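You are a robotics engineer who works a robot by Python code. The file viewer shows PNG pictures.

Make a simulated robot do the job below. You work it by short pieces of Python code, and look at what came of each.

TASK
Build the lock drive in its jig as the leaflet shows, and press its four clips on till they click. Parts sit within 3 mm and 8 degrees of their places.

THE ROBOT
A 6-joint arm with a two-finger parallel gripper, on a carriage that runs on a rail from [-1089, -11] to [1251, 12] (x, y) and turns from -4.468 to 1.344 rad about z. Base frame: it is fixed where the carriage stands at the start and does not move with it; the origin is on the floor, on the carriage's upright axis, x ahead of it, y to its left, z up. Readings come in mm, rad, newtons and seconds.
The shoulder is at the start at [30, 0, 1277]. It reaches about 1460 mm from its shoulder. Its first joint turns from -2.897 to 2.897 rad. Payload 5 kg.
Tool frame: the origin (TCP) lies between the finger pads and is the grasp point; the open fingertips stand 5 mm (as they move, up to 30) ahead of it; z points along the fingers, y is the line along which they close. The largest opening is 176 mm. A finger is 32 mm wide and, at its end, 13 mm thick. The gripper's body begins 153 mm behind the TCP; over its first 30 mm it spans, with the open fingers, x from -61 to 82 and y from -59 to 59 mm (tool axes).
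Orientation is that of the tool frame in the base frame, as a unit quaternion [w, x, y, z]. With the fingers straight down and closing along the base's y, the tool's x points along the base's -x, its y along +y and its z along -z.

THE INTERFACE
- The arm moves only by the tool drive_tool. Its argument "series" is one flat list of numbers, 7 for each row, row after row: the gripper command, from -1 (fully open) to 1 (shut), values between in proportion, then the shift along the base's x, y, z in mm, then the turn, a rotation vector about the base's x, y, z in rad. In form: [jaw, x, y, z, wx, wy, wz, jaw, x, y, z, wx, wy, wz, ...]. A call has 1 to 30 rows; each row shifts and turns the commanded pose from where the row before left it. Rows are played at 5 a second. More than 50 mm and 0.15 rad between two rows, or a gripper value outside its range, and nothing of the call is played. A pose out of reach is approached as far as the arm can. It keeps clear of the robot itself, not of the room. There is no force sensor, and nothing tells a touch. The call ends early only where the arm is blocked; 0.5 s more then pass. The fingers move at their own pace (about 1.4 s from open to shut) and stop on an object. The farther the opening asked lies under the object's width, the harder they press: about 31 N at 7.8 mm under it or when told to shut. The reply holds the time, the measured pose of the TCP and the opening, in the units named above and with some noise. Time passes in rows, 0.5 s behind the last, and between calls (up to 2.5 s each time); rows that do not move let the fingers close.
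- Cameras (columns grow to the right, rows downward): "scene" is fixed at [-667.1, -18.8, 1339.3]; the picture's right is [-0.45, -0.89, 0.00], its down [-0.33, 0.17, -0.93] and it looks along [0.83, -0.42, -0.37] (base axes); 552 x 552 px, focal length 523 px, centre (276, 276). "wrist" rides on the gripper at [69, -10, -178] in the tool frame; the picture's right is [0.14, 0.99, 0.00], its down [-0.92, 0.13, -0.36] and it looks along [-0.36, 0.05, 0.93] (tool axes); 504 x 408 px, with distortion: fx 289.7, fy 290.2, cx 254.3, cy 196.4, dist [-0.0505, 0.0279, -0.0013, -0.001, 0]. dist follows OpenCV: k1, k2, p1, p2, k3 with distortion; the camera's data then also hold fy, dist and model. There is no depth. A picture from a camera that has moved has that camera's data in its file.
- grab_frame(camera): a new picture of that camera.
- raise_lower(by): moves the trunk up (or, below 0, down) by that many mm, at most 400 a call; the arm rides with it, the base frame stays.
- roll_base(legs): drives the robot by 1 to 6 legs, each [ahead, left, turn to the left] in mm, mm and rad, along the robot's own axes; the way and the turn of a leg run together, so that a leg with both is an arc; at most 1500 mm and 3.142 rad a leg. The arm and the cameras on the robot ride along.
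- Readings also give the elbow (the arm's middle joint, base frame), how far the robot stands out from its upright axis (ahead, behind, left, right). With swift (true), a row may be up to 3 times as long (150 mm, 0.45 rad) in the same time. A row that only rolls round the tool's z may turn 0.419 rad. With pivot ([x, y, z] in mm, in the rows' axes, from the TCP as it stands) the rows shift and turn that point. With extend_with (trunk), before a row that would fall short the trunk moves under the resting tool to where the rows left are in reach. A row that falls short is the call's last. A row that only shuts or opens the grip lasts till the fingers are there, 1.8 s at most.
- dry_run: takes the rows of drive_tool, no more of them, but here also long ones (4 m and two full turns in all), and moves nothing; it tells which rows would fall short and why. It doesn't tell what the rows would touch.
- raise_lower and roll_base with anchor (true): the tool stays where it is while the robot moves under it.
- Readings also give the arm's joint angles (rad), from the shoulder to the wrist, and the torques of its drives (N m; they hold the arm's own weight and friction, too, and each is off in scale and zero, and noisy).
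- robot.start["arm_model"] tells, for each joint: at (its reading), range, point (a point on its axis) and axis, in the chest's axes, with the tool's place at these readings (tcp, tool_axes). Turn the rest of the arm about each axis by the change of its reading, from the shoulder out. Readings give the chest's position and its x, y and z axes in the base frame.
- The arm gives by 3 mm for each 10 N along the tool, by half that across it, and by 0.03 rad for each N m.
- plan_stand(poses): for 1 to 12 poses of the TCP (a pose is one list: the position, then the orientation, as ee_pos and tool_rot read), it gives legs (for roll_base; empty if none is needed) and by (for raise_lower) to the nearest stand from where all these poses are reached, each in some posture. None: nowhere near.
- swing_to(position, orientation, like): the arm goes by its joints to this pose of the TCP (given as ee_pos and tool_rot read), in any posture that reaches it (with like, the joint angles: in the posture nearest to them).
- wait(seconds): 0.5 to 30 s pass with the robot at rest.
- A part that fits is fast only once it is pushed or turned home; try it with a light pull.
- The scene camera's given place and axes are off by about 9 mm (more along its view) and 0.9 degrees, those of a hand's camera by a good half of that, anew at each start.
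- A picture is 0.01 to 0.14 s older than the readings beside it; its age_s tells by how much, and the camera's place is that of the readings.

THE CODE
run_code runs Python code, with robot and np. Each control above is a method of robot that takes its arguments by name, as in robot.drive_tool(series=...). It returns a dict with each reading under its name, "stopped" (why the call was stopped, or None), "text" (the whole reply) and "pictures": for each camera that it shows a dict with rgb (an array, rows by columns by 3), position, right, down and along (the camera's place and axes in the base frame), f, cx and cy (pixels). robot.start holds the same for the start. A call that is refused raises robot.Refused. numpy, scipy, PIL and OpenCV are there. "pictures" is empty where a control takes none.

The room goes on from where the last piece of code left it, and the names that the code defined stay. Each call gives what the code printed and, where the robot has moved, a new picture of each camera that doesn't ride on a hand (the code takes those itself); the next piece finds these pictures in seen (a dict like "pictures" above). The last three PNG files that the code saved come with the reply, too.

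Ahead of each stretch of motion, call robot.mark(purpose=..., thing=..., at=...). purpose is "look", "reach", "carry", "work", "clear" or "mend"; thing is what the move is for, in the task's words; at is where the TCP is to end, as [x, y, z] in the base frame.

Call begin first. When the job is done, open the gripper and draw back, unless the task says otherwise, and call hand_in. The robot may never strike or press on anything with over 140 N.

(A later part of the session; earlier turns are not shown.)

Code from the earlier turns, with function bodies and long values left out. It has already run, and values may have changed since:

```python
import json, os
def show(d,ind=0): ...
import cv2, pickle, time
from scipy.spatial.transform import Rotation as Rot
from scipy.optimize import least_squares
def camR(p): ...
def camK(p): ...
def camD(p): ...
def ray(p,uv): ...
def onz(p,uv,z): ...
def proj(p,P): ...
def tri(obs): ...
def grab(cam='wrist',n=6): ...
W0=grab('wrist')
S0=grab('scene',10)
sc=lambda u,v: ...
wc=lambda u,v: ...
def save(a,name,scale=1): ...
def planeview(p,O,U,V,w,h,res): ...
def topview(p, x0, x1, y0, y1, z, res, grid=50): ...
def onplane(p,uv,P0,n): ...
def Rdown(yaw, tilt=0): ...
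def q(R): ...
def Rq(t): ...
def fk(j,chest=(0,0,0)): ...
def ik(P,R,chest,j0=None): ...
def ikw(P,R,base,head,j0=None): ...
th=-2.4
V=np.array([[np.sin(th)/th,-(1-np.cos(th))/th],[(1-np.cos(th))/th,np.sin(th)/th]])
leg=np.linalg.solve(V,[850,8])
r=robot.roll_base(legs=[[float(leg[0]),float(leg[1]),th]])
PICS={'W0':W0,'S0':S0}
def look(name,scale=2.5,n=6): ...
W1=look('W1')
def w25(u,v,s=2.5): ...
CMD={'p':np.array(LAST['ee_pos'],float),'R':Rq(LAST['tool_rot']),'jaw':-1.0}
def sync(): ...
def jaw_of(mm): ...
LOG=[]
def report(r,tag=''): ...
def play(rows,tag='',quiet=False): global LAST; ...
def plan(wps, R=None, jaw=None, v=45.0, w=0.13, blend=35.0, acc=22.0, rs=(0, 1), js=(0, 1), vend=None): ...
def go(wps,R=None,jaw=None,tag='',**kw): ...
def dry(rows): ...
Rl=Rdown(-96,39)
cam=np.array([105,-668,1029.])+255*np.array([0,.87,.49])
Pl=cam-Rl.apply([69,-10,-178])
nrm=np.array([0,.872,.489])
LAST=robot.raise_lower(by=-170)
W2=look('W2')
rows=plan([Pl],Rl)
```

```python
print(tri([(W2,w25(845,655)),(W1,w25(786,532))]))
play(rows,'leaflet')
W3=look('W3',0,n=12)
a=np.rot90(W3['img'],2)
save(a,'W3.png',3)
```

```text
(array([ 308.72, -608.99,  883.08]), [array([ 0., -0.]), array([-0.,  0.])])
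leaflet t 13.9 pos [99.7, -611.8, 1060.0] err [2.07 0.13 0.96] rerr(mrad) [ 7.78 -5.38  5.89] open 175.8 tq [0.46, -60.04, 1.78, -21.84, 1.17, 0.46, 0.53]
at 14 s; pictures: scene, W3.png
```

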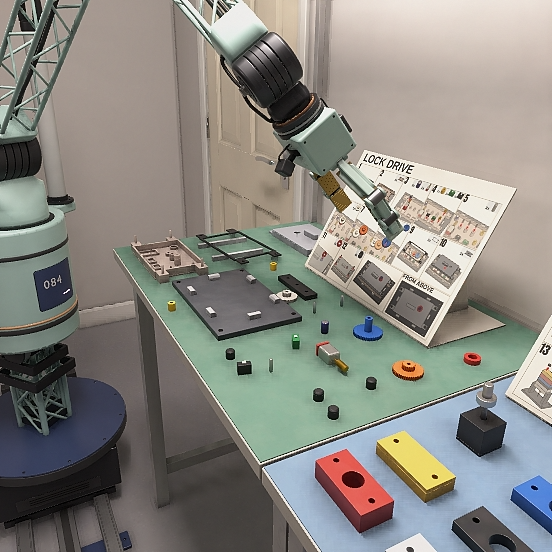

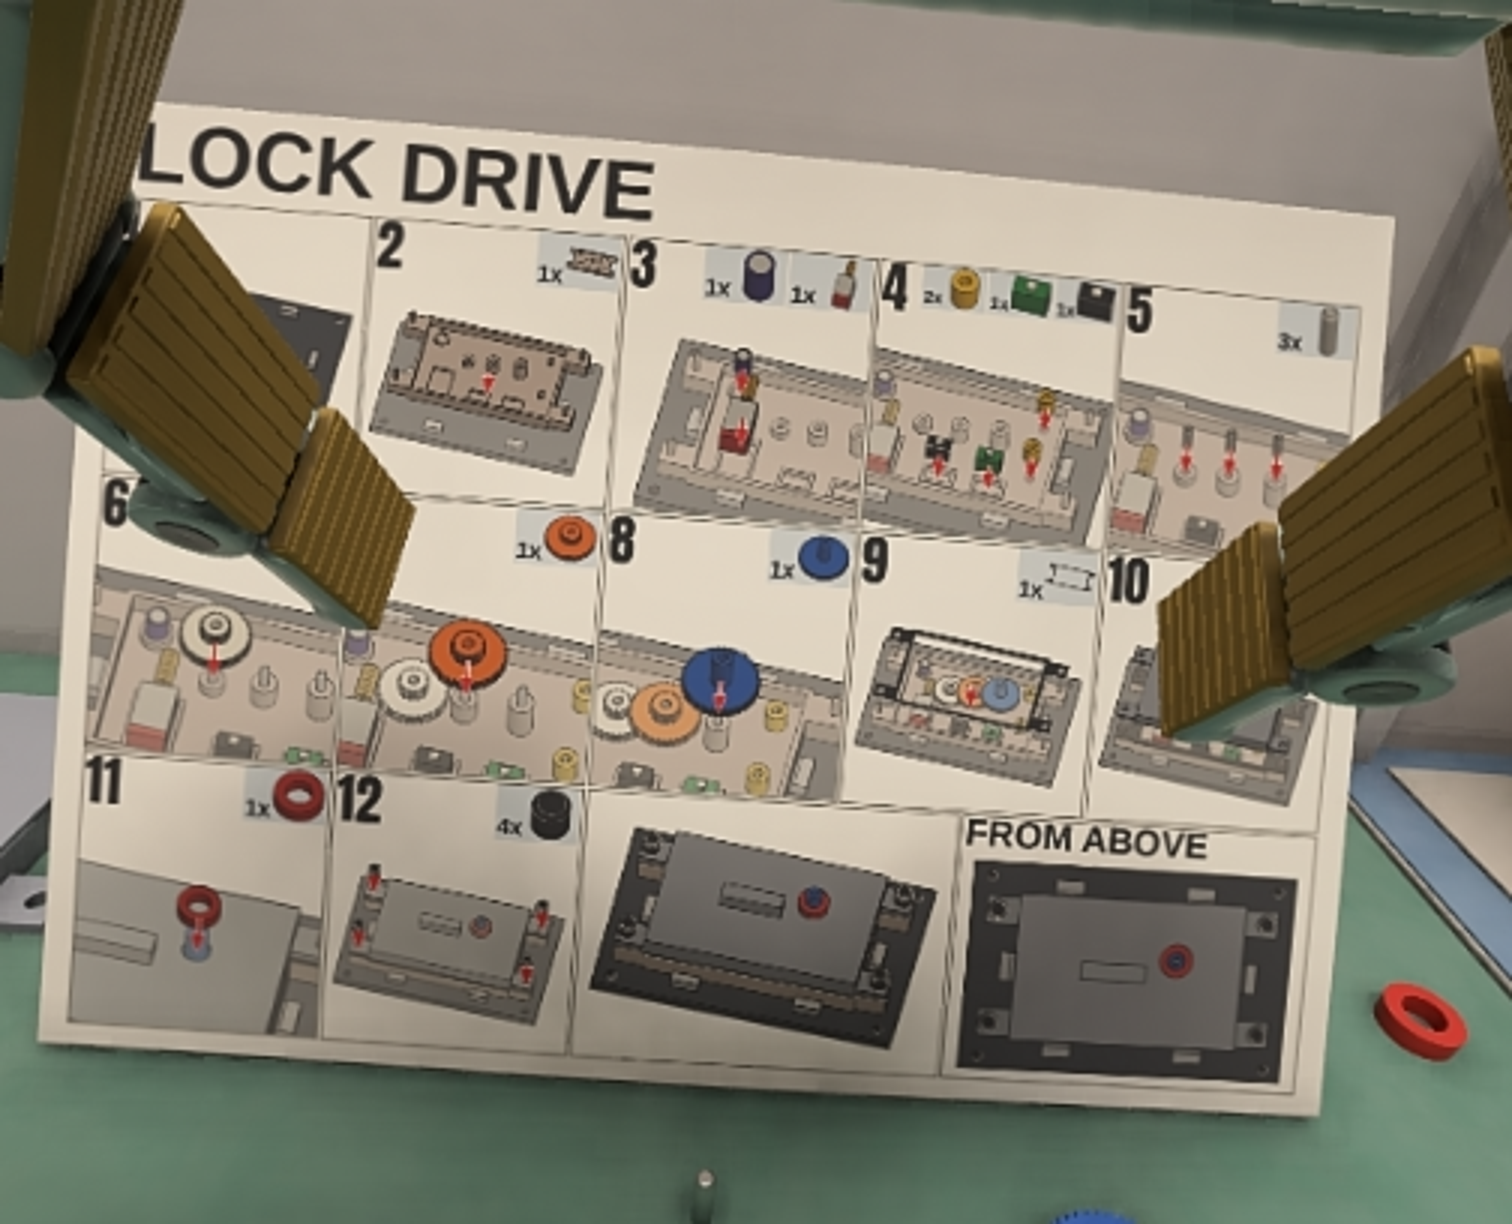

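```python
a=np.rot90(W3['img'],2)*1.15
save(a[75:190,195:460],'c1.png',6.5)
save(a[165:275,25:290],'c2.png',6.5)
save(a[200:370,190:445],'c3.png',6)
```

```text
at 14 s; pictures: c1.png, c2.png, c3.png
```

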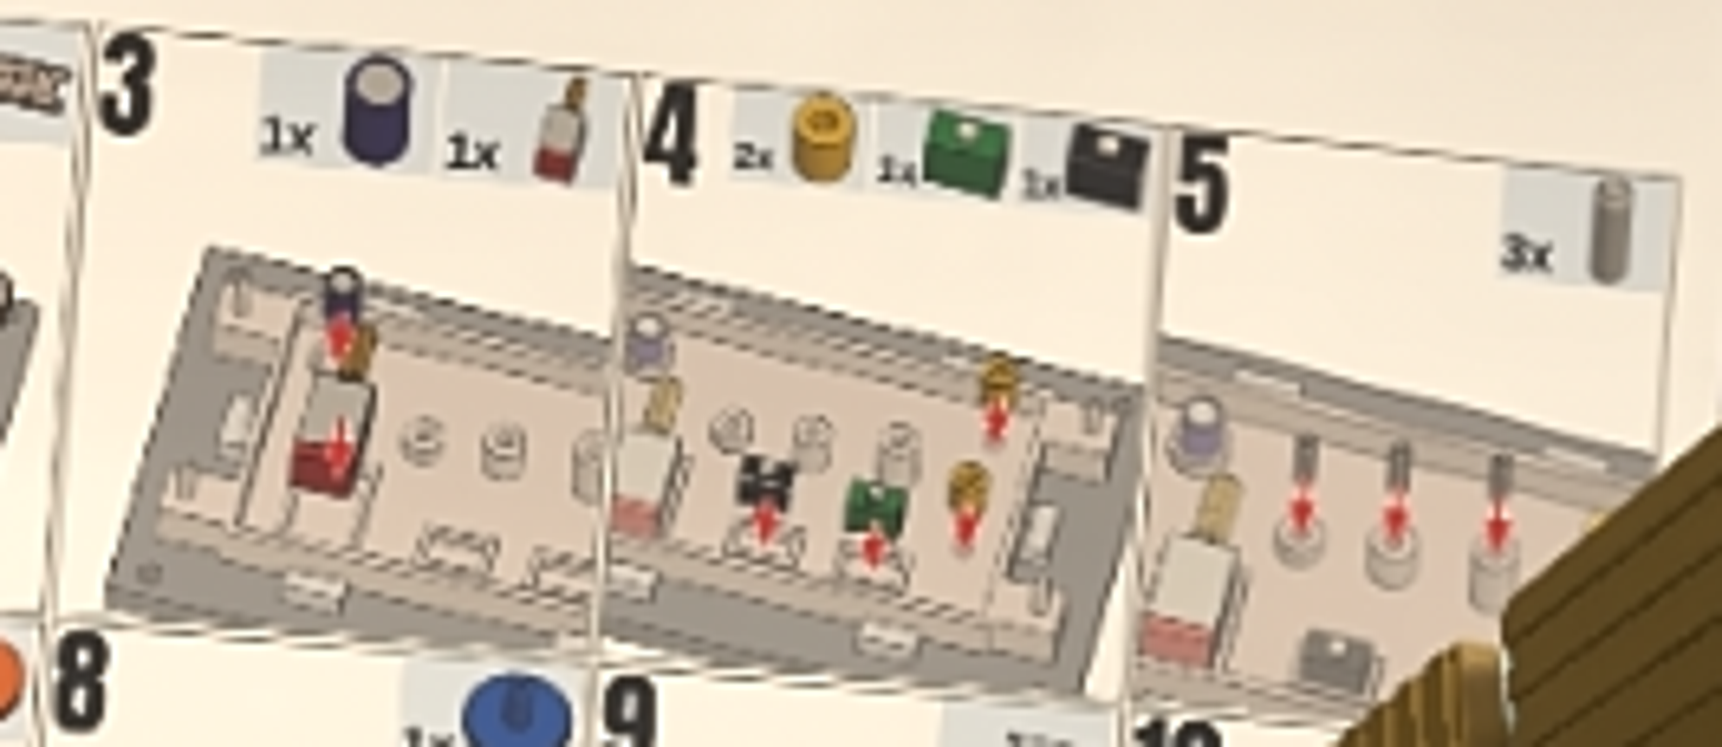

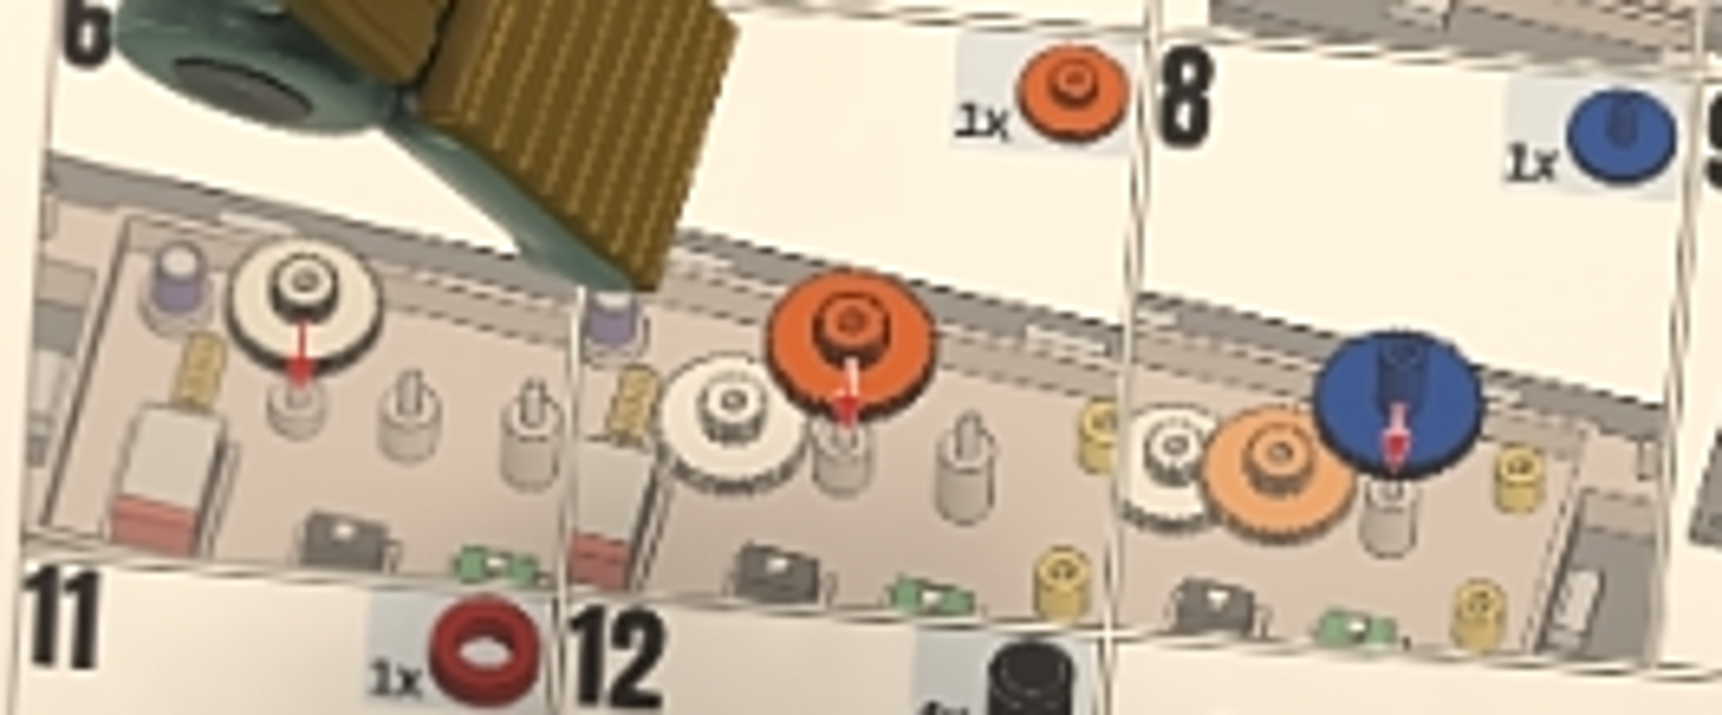

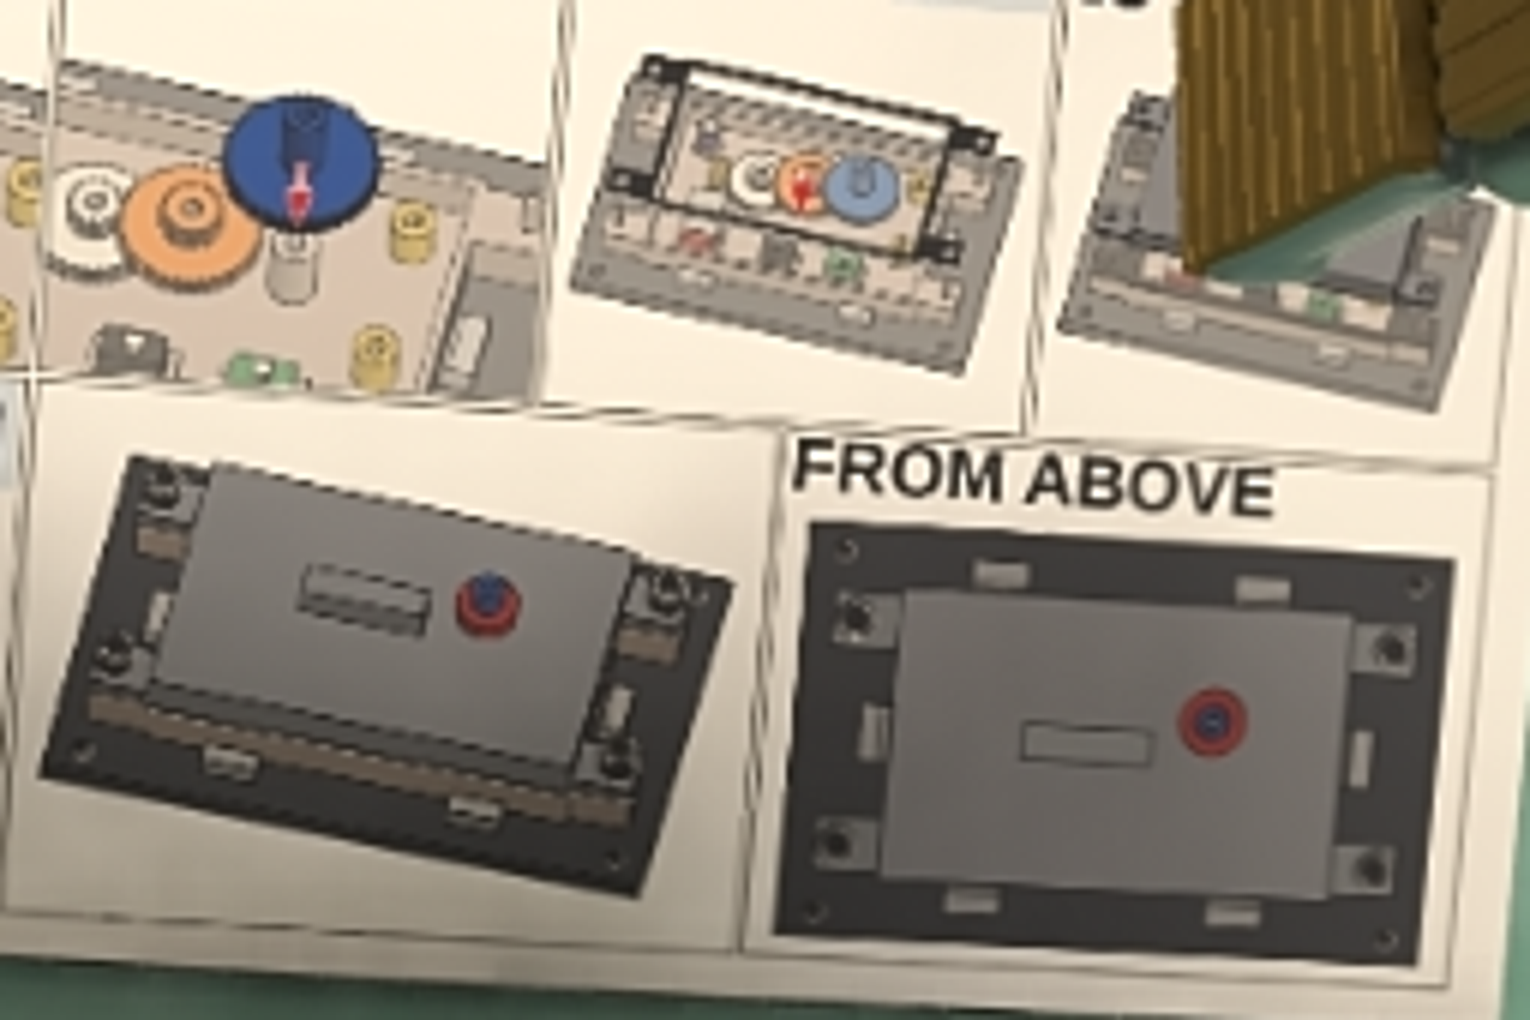

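```python
pairs=dict(h2=((439,571),(367,709)),h3=((672,366),(691,436)),h4=((524,198),(469,190)),b1=((581,575),(562,713)),b2=((619,544),(614,673)),b3=((658,511),(669,632)),y1=((369,250),(240,269)),y2=((746,450),(795,551)),post1=((547,116),(498,60)),post2=((651,234),(660,244)),ear1=((528,121),(471,65)),boss=((702,103),(743,41)),g1=((746,350),(799,413)),blue=((427,737),(356,917)),cap=((400,650),(318,807)),wg=((548,531),(515,662)))
for k,(a,b) in pairs.items(): print(k,*tri([(W1,w25(*a)),(W2,w25(*b))]))
save(topview(W1,-220,680,-820,-200,900,1.9),'top.png')
print(onz(W0,wc(206,124),925),onz(W0,wc(82,108),925))
```

```text
h2 [  88.47 -452.26  894.88] [array([0.3, 0.1]), array([-0.4, -0.1])]
h3 [ 327.55 -449.18  898.74] [array([ 0.1, -0. ]), array([-0.1,  0. ])]
h4 [ 325.59 -303.44  889.4 ] [array([0. , 0.1]), array([-0. , -0.3])]
b1 [ 167.49 -528.3   891.43] [array([0.1, 0. ]), array([-0.1, -0. ])]
b2 [ 206.88 -528.62  889.52] [array([0., 0.]), array([-0.,  0.])]
b3 [ 248.6  -526.15  894.21] [array([ 0.1, -0. ]), array([-0.1,  0. ])]
y1 [ 226.85 -258.7   894.57] [array([0.1, 0.2]), array([-0.1, -0.3])]
y2 [ 327.86 -531.88  894.93] [array([ 0., -0.]), array([-0.,  0.])]
post1 [ 370.37 -281.08  906.9 ] [array([-0.1,  0.1]), array([ 0.1, -0.2])]
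post2 [ 372.96 -374.29  905.25] [array([-0.1,  0.1]), array([ 0.2, -0.1])]
ear1 [ 360.51 -275.1   905.73] [array([ 0.2, -0.3]), array([-0.3,  0.5])]
boss [ 446.83 -338.    900.57] [array([0.2, 0.2]), array([-0.3, -0.3])]
g1 [ 372.68 -474.76  896.4 ] [array([-0.,  0.]), array([ 0., -0.])]
blue [ -24.57 -547.57  911.07] [array([-0.1, -0. ]), array([0.1, 0.1])]
cap [  12.9  -479.56  897.33] [array([0.2, 0. ]), array([-0.2, -0. ])]
wg [ 179.65 -481.14  904.66] [array([0.2, 0.1]), array([-0.3, -0.1])]
[ 614.98 -272.12  925.  ] [ 616.49 -363.55  925.  ]
at 14 s; pictures: top.png
```

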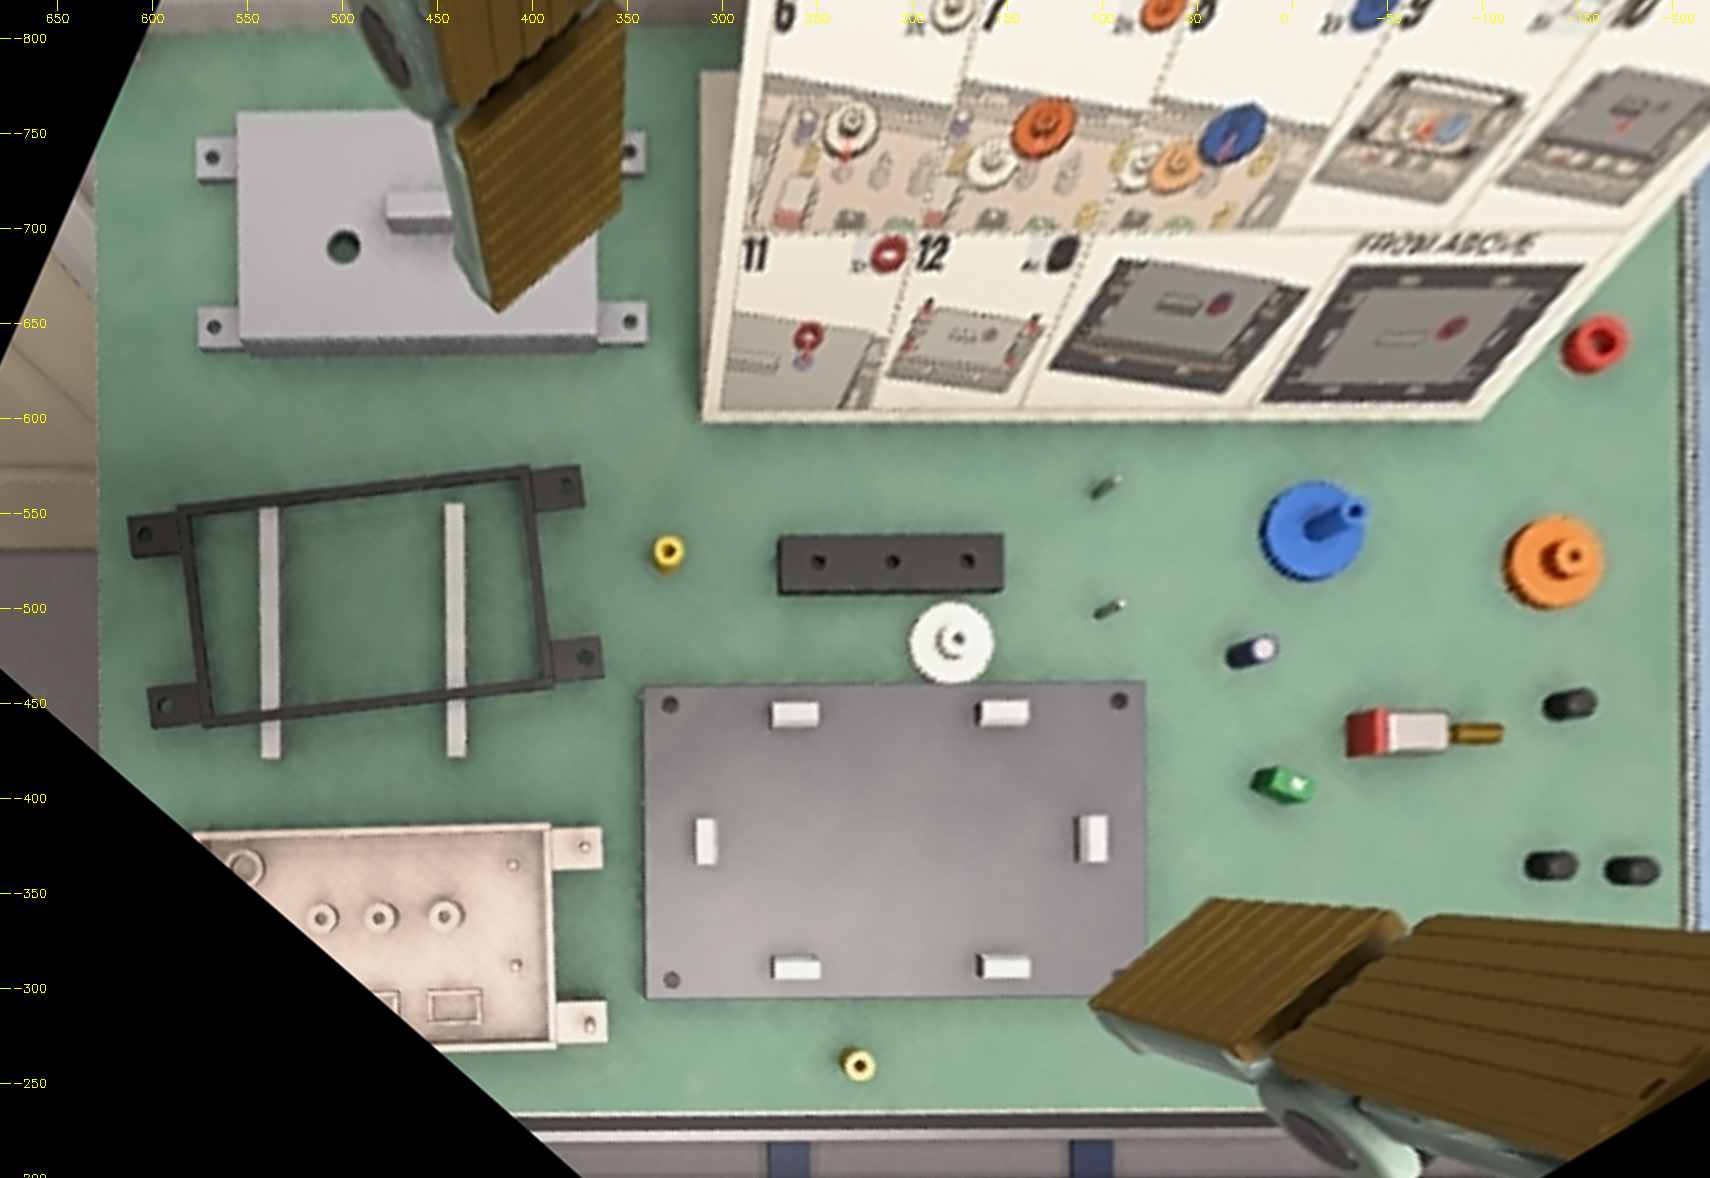

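```python
robot.mark(purpose='reach',thing='housing',at=[486,-326,900])
rows=plan([[230,-490,1060],[480,-326,1010],[486,-326,985]],Rdown(180),jaw_of(146),blend=80,rs=(0,.85)); print(len(rows)); dry(rows)
play(rows,'above housing')
W4=look('W4',3)
```

```text
17
every row is in reach
above housing t 17.7 pos [486.1, -323.6, 987.3] err [0.1 2.4 2.3] rerr(mrad) [-2.  4. -2.] open 146.9 tq [0.11, -31.45, 1.97, -14.35, 0.48, -0.03, 0.27]
at 18 s; pictures: scene, W4.png
```

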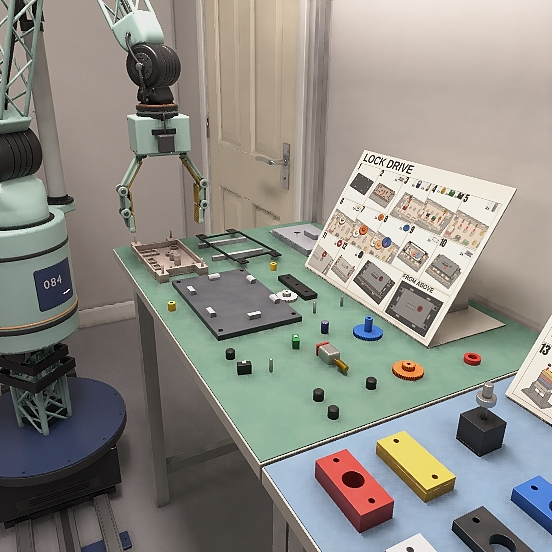

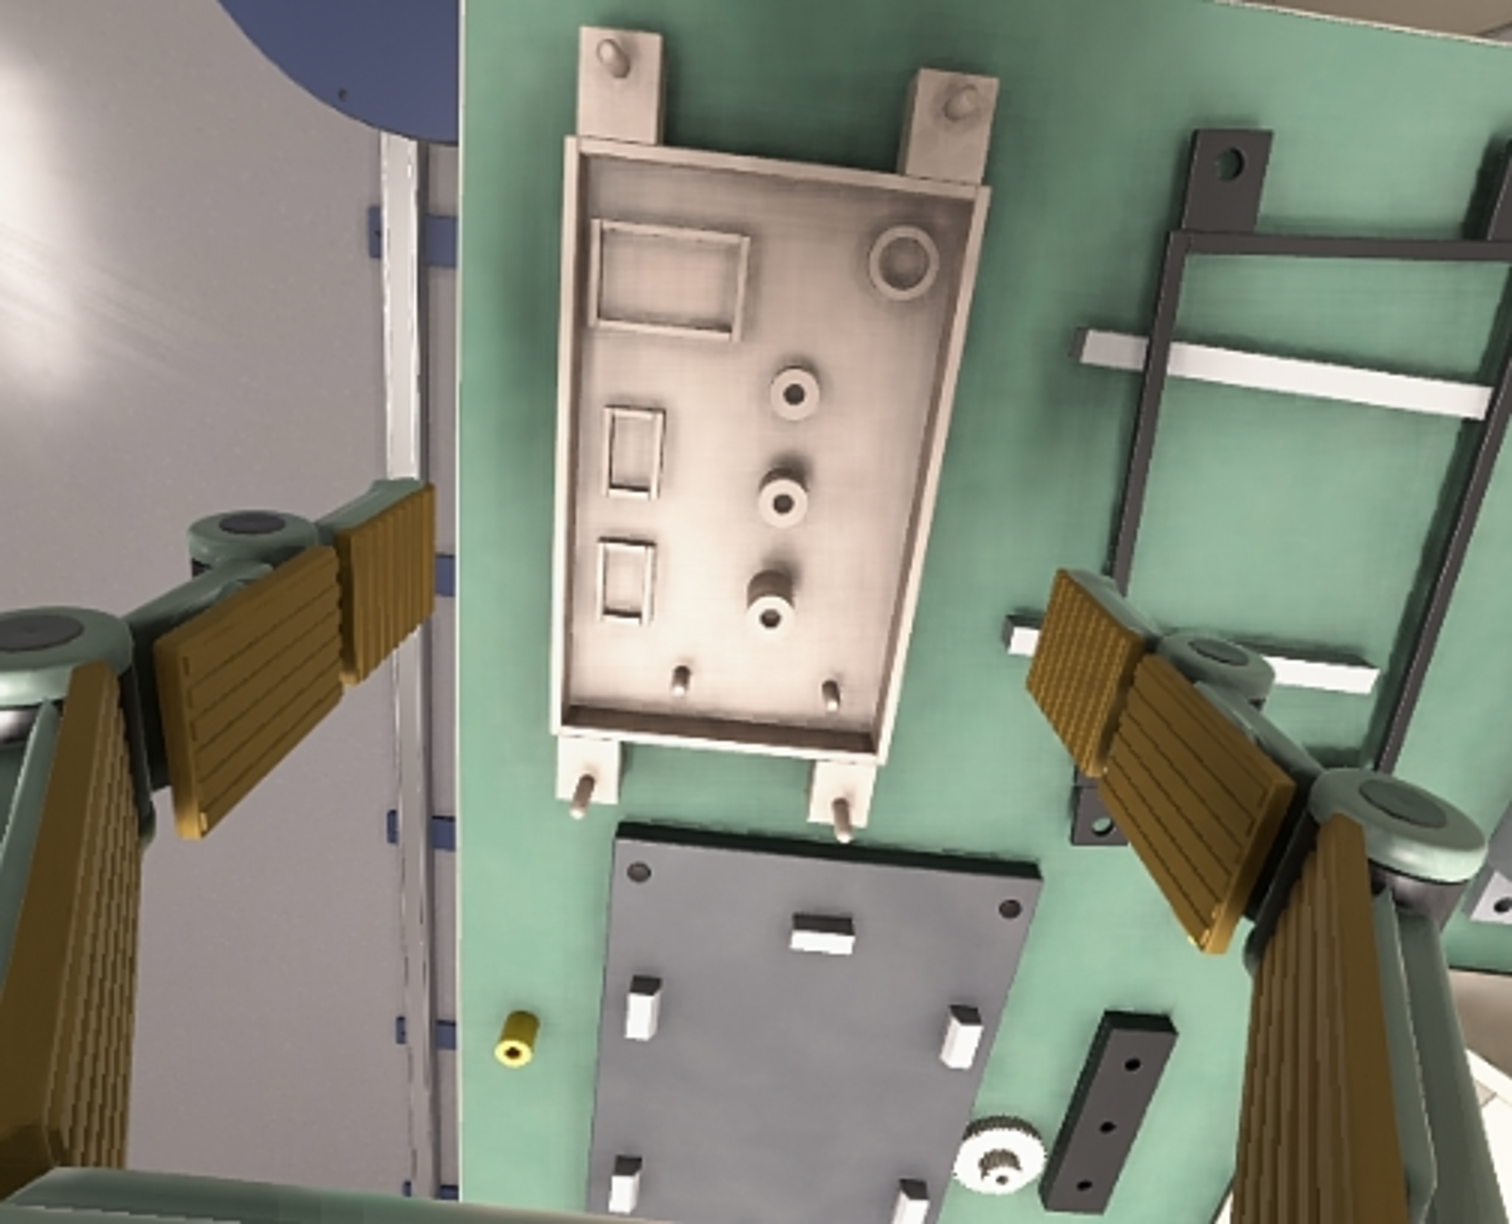

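```python
R0=np.diag([-1.,1,-1])
def orth(M): u,s,vt=np.linalg.svd(M); return u@vt
RTC=R0.T@orth(camR(W0)); TTC=R0.T@(np.array(W0['position'])-np.array([684.0,-34.9,1217.4]))
def toolpose(p):
    Rt=orth(camR(p))@RTC.T
    return np.array(p['position'])-Rt@TTC,Rt
for k in ['W1','W2','W3','W4']:
    t,Rt=toolpose(PICS[k]); print(k,t-PICS[k]['r']['ee_pos'],(Rot.from_matrix(Rt)*Rq(PICS[k]['r']['tool_rot']).inv()).as_rotvec()*1000)
X={k:0. for k in 'w.x w.y w.z w.a w.b w.c s.x s.y s.z s.a s.b s.c w.f w.k'.split()}
def cam(name,X_=None):
    X_=X if X_ is None else X_
    p=PICS[name] if isinstance(name,str) else name; c=dict(p)
    if 'dist' in p:
        t,Rt=toolpose(p)
        if isinstance(name,str) and name+'.x' in X_:
            t=t+np.array([X_[name+'.'+k] for k in 'xyz']); Rt=Rot.from_rotvec([X_[name+'.'+k]/1000 for k in 'abc']).as_matrix()@Rt
        Rc=Rt@Rot.from_rotvec([X_['w.'+k]/1000 for k in 'abc']).as_matrix()@RTC
        c['position']=t+Rt@(TTC+np.array([X_['w.'+k] for k in 'xyz'])); c['t']=t; c['Rt']=Rt
        c['f']=p['f']+X_['w.f'];c['fy']=p['fy']+X_['w.f']; d=np.array(p['dist'],float); d[0]+=X_['w.k']/1000; c['dist']=d
    else:
        Rc=Rot.from_rotvec([X_['s.'+k]/1000 for k in 'abc']).as_matrix()@orth(camR(p))
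        c['position']=np.array(p['position'])+np.array([X_['s.'+k] for k in 'xyz'])
    c['right'],c['down'],c['along']=Rc.T
    return c
w3=lambda u,v:w25(u,v,3)
OBS={k:[('W1',w25(*a)),('W2',w25(*b))] for k,(a,b) in pairs.items()}
for k,uv in dict(h3=(1010,909),h4=(638,872),b3=(1132,1064),b2=(1107,1127),b1=(1084,1185),y1=(513,1052),boss=(770,617),g1=(1101,825),post1=(578,812),post2=(844,836),ear1=(557,799)).items(): OBS[k].append(('W4',w3(*uv)))
OBS['ear3']=[('W4',w3(581,27)),('W0',wc(232,138))]
OBS['ear4']=[('W4',w3(998,78)),('W0',wc(86,121))]
OBS['g3']=[('W4',w3(1228,163)),('W1',w25(1002,81))]
OBS['boss1']=[('W4',w3(794,393)),('W1',w25(784,22))]
w3r=lambda u,v:w3(1511-u,1223-v)
OBS['LL']=[('W1',w25(786,532)),('W2',w25(845,655)),('W3',w3r(38,1040)),('S0',sc(741,543))]
OBS['LR']=[('W1',w25(419,806)),('W3',w3r(1317,1116)),('S0',sc(1232,868))]
OBS['TL']=[('W1',w25(1060,941)),('S0',sc(978,80))]
OBS['TR']=[('W3',w3r(1395,217)),('S0',sc(1586,234))]
OBS['pinA']=[('W3',w3r(705,1179)),('W2',w25(517,832)),('S0',sc(888,664))]
for k,uv in dict(h2=(694,734),h3=(487,562),h4=(234,608),y1=(207,690),y2=(613,534),b1=(745,646),b2=(708,618),blue=(996,751),cap=(820,766),wg=(667,647)).items(): OBS[k].append(('S0',sc(*uv)))
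names=list(OBS); P0=np.array([tri([(cam(v),uv) for v,uv in OBS[k]])[0] for k in names])
ck='w.x w.y w.z w.a w.b w.c s.x s.y s.z s.a s.b s.c'.split(); sig=np.array([4,4,4,8,8,8,9,9,9,15,15,15.])
def f(x):
    Xn=dict(X);Xn.update(zip(ck,x[:12]));P=x[12:].reshape(-1,3);C={v:cam(v,Xn) for v in PICS}
    return np.r_[np.concatenate([proj(C[v],P[i])[0]-uv for i,k in enumerate(names) for v,uv in OBS[k]])/.35,x[:12]/sig]
s=least_squares(f,np.r_[np.zeros(12),P0.ravel()],loss='soft_l1')
X.update(zip(ck,s.x[:12])); print(s.x[:12],np.sqrt(np.diag(np.linalg.inv(s.jac.T@s.jac)))[:12],np.std(s.fun)*.35)
PT=dict(zip(names,s.x[12:].reshape(-1,3)))
for k in names: print(k,PT[k],[(v,np.round(proj(cam(v),PT[k])[0]-uv,1).tolist()) for v,uv in OBS[k]])
```

```text
W1 [0.02 1.63 0.68] [-0.05 -3.51 -3.05]
W2 [0.65 2.22 1.37] [-2.35  0.25 -2.95]
W3 [-1.65  0.42 -1.5 ] [-0.25 -0.29 -0.97]
W4 [1.01 1.51 0.46] [-1.18 -2.05 -3.36]
[ 7.78  6.21  0.98  0.13  1.14 -3.11 -5.56 -0.68  3.9   2.79 19.9  -4.98] [0.53 1.13 1.22 1.06 1.2  0.99 3.46 3.03 3.8  3.54 2.8  2.8 ] 0.2777142729671886
h2 [  97.9  -453.1   892.07] [('W1', [0.3, 0.4]), ('W2', [-0.2, -0.2]), ('S0', [-0.0, -0.0])]
h3 [ 337.36 -450.45  892.11] [('W1', [0.3, 0.5]), ('W2', [0.1, 0.1]), ('W4', [-0.4, -0.0]), ('S0', [-0.3, -0.0])]
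h4 [ 336.23 -303.3   892.33] [('W1', [0.1, 0.1]), ('W2', [-0.2, -0.5]), ('W4', [0.3, 0.1]), ('S0', [0.1, 0.1])]
b1 [ 178.46 -528.08  890.8 ] [('W1', [0.1, 0.1]), ('W2', [-0.1, 0.1]), ('W4', [-0.2, -0.4]), ('S0', [0.1, -0.6])]
b2 [ 218.22 -527.78  890.3 ] [('W1', [-0.0, 0.1]), ('W2', [-0.1, 0.3]), ('W4', [-0.1, -0.5]), ('S0', [-0.1, -0.3])]
b3 [ 258.94 -526.61  891.45] [('W1', [0.1, 0.2]), ('W2', [-0.0, -0.1]), ('W4', [-0.0, 0.0])]
y1 [ 237.54 -259.03  896.43] [('W1', [0.0, 0.3]), ('W2', [-0.7, -0.3]), ('W4', [0.6, -0.2]), ('S0', [0.0, -0.1])]
y2 [ 338.71 -531.18  894.34] [('W1', [0.0, 0.1]), ('W2', [0.0, 0.1]), ('S0', [-0.2, 0.1])]
post1 [ 380.36 -282.84  918.16] [('W1', [0.1, 0.5]), ('W2', [-0.4, -0.6]), ('W4', [0.5, -0.1])]
post2 [ 383.26 -373.11  918.77] [('W1', [-0.2, 0.1]), ('W2', [0.3, 0.0]), ('W4', [-0.2, 0.0])]
ear1 [ 370.54 -272.72  898.79] [('W1', [0.0, -0.7]), ('W2', [-0.3, 0.0]), ('W4', [1.2, -0.0])]
boss [ 455.53 -337.66  906.7 ] [('W1', [0.1, 0.6]), ('W2', [-0.2, -0.4]), ('W4', [0.1, -0.0])]
g1 [ 383.25 -474.07  895.12] [('W1', [-0.1, 0.1]), ('W2', [-0.0, -0.1]), ('W4', [0.1, -0.0])]
blue [ -10.82 -546.61  912.17] [('W1', [-0.0, -0.4]), ('W2', [-0.0, 0.1]), ('S0', [0.1, -0.0])]
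cap [  28.53 -478.88  901.36] [('W1', [0.6, -0.1]), ('W2', [-0.1, 0.6]), ('S0', [-0.3, 0.2])]
wg [ 185.28 -484.67  894.73] [('W1', [0.2, 1.1]), ('W2', [-0.1, -0.1]), ('S0', [-0.3, 0.1])]
ear3 [ 614.9  -262.71  888.2 ] [('W4', [0.0, -0.0]), ('W0', [0.0, -0.1])]
ear4 [ 618.57 -379.14  889.34] [('W4', [-0.0, 0.0]), ('W0', [-0.0, 0.1])]
g3 [ 606.65 -448.4   893.59] [('W4', [-0.0, 0.0]), ('W1', [0.1, 0.0])]
boss1 [ 524.39 -335.29  889.98] [('W4', [-0.2, 0.0]), ('W1', [0.4, 0.2])]
LL [ 319.7  -607.96  881.72] [('W1', [-0.2, -0.1]), ('W2', [-0.2, -0.3]), ('W3', [0.1, 0.7]), ('S0', [0.3, 0.2])]
LR [ -99.09 -608.42  882.81] [('W1', [0.5, -0.0]), ('W3', [-0.1, -0.1]), ('S0', [0.1, -0.1])]
TL [ 321.32 -756.72 1141.91] [('W1', [0.0, 0.0]), ('S0', [-0.0, 0.0])]
TR [ -99.03 -756.81 1143.03] [('W3', [0.0, 0.0]), ('S0', [-0.0, 0.0])]
pinA [ 104.82 -568.38  901.56] [('W3', [0.2, -0.1]), ('W2', [-0.1, 0.2]), ('S0', [0.7, 0.1])]
at 18 s; pictures: none, as the robot has not moved
```

```python
import glob
for fn in sorted(glob.glob('pics/*_wrist.json')):
    d=json.load(open(fn)); print(fn[5:8],d['position'],d['along'],d.get('age_s'))
for i in range(3):
    r=robot.wait(seconds=0.5); p=robot.grab_frame(camera='wrist')['pictures']['wrist']; t,Rt=toolpose(p)
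    print(r['ee_pos'],r['tool_rot'],r['joint angles'],t,(Rot.from_matrix(Rt)*CMD['R'].inv()).as_rotvec()*1000, r['chest position'],r['robot x, y, heading'])
for k in ['W1','W2','W3','W4']:
    r=PICS[k]['r']; Rc=np.array(r['chest axes']).T; p,Rm=fk(r['joint angles']); print(k,Rc@p+r['chest position'],r['ee_pos'],toolpose(PICS[k])[0])
```

```text
000 [615.3, -43.2, 1394.9] [0.3594, 0.0503, -0.9319] 0.047
002 [615.3, -43.2, 1394.9] [0.3594, 0.0503, -0.9319] 0.047
004 [615.3, -43.2, 1394.9] [0.3594, 0.0503, -0.9319] 0.047
005 [615.3, -43.2, 1394.9] [0.3594, 0.0503, -0.9319] 0.047
006 [615.3, -43.2, 1394.9] [0.3594, 0.0503, -0.9319] 0.047
007 [615.3, -43.2, 1394.9] [0.3594, 0.0503, -0.9319] 0.047
008 [615.3, -43.2, 1394.9] [0.3594, 0.0503, -0.9319] 0.047
009 [615.3, -43.2, 1394.9] [0.3594, 0.0503, -0.9319] 0.047
020 [615.3, -43.2, 1394.9] [0.3594, 0.0503, -0.9319] 0.047
022 [615.3, -43.2, 1394.8] [0.3592, 0.0503, -0.9319] 0.023
024 [615.3, -43.2, 1394.8] [0.3594, 0.0503, -0.9319] 0.032
026 [615.3, -43.2, 1394.8] [0.3594, 0.0503, -0.9319] 0.042
028 [615.3, -43.2, 1394.8] [0.3594, 0.0503, -0.9319] 0.051
030 [615.3, -43.2, 1394.8] [0.3594, 0.0503, -0.9319] 0.027
037 [374.2, -358.7, 1395.2] [-0.2376, -0.2703, -0.933] 0.044
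038 [374.2, -358.7, 1395.2] [-0.2376, -0.2703, -0.933] 0.044
039 [374.2, -358.7, 1395.2] [-0.2376, -0.2703, -0.933] 0.044
040 [374.2, -358.7, 1395.2] [-0.2376, -0.2703, -0.933] 0.044
041 [374.2, -358.7, 1395.2] [-0.2376, -0.2703, -0.933] 0.044
042 [374.2, -358.7, 1395.2] [-0.2376, -0.2703, -0.933] 0.044
045 [374.4, -357.8, 1225.5] [-0.2411, -0.2724, -0.9314] 0.023
046 [374.4, -357.8, 1225.5] [-0.2411, -0.2724, -0.9314] 0.023
047 [374.4, -357.8, 1225.5] [-0.2411, -0.2724, -0.9314] 0.023
048 [374.4, -357.8, 1225.5] [-0.2411, -0.2724, -0.9314] 0.023
049 [374.4, -357.8, 1225.5] [-0.2411, -0.2724, -0.9314] 0.023
050 [374.4, -357.8, 1225.5] [-0.2411, -0.2724, -0.9314] 0.023
054 [105.7, -447.0, 1154.5] [-0.0334, -0.8626, -0.5047] 0.053
055 [105.7, -447.0, 1154.5] [-0.0334, -0.8626, -0.5047] 0.053
056 [105.7, -447.0, 1154.5] [-0.0334, -0.8626, -0.5047] 0.053
057 [105.7, -447.0, 1154.5] [-0.0334, -0.8626, -0.5047] 0.053
058 [105.7, -447.0, 1154.5] [-0.0334, -0.8626, -0.5047] 0.053
059 [105.7, -447.0, 1154.5] [-0.0334, -0.8626, -0.5047] 0.053
060 [105.7, -447.0, 1154.5] [-0.0334, -0.8626, -0.5047] 0.053
061 [105.7, -447.0, 1154.5] [-0.0334, -0.8626, -0.5047] 0.053
062 [105.7, -447.0, 1154.5] [-0.0334, -0.8626, -0.5047] 0.053
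063 [105.7, -447.0, 1154.5] [-0.0334, -0.8626, -0.5047] 0.053
064 [105.7, -447.0, 1154.5] [-0.0334, -0.8626, -0.5047] 0.053
065 [105.7, -447.0, 1154.5] [-0.0334, -0.8626, -0.5047] 0.053
069 [556.2, -313.6, 1165.1] [-0.3615, -0.0513, -0.931] 0.047
070 [556.2, -313.6, 1165.1] [-0.3615, -0.0513, -0.931] 0.047
071 [556.2, -313.6, 1165.1] [-0.3615, -0.0513, -0.931] 0.047
072 [556.2, -313.6, 1165.1] [-0.3615, -0.0513, -0.931] 0.047
073 [556.2, -313.6, 1165.1] [-0.3615, -0.0513, -0.931] 0.047
074 [556.2, -313.6, 1165.1] [-0.3615, -0.0513, -0.931] 0.047
[486.0, -323.6, 987.5] [0.0, 1.0, -0.001, -0.001] [-0.007, 0.281, 0.0, 2.389, 0.002, 0.468, 0.717] [ 486.91 -322.02  987.94] [-2.82  0.25 -5.47] [869.2, 8.3, 1107.0] [870.2, 10.8, -2.429]
[486.0, -323.6, 987.5] [0.0, 1.0, -0.001, -0.001] [-0.007, 0.281, 0.0, 2.389, 0.002, 0.468, 0.717] [ 486.92 -322.01  987.94] [-2.76  0.19 -5.54] [869.2, 8.3, 1107.0] [870.2, 10.8, -2.429]
[486.0, -323.6, 987.5] [0.0, 1.0, -0.001, -0.001] [-0.007, 0.281, 0.0, 2.389, 0.002, 0.468, 0.717] [ 486.9  -322.02  987.94] [-2.82  0.3  -5.47] [869.2, 8.3, 1107.0] [870.2, 10.8, -2.429]
W1 [ 328.66 -411.47 1217.5 ] [327.9, -411.0, 1216.8] [ 327.92 -409.37 1217.48]
W2 [ 327.77 -411.75 1048.41] [326.8, -411.1, 1046.7] [ 327.45 -408.88 1048.07]
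W3 [  99.29 -612.53 1060.06] [99.7, -611.8, 1060.0] [  98.05 -611.38 1058.5 ]
W4 [ 486.34 -324.9   986.6 ] [486.1, -323.6, 987.3] [ 487.11 -322.09  987.76]
at 19 s; pictures: scene
```

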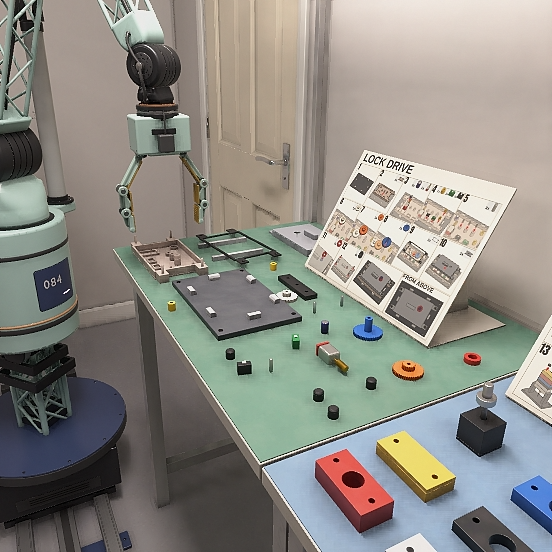

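```python
def crop(p,u0,u1,v0,v1,s,name=None,gain=1,gamma=1):
    a=p['img'][v0:v1,u0:u1]
    a=255*np.clip(a*gain/255,0,1)**gamma
    a=cv2.resize(a.astype(np.float32),None,fx=s,fy=s,interpolation=cv2.INTER_CUBIC)
    if name: save(a,name)
    return a
crop(W4,175,345,0,150,9,'c1.png',gamma=1.5)
crop(W4,175,345,150,300,9,'c2.png',gamma=1.5)
crop(W2,90,300,50,300,6,'c3.png',gamma=1.5)
```

```text
at 19 s; pictures: c1.png, c2.png, c3.png
```

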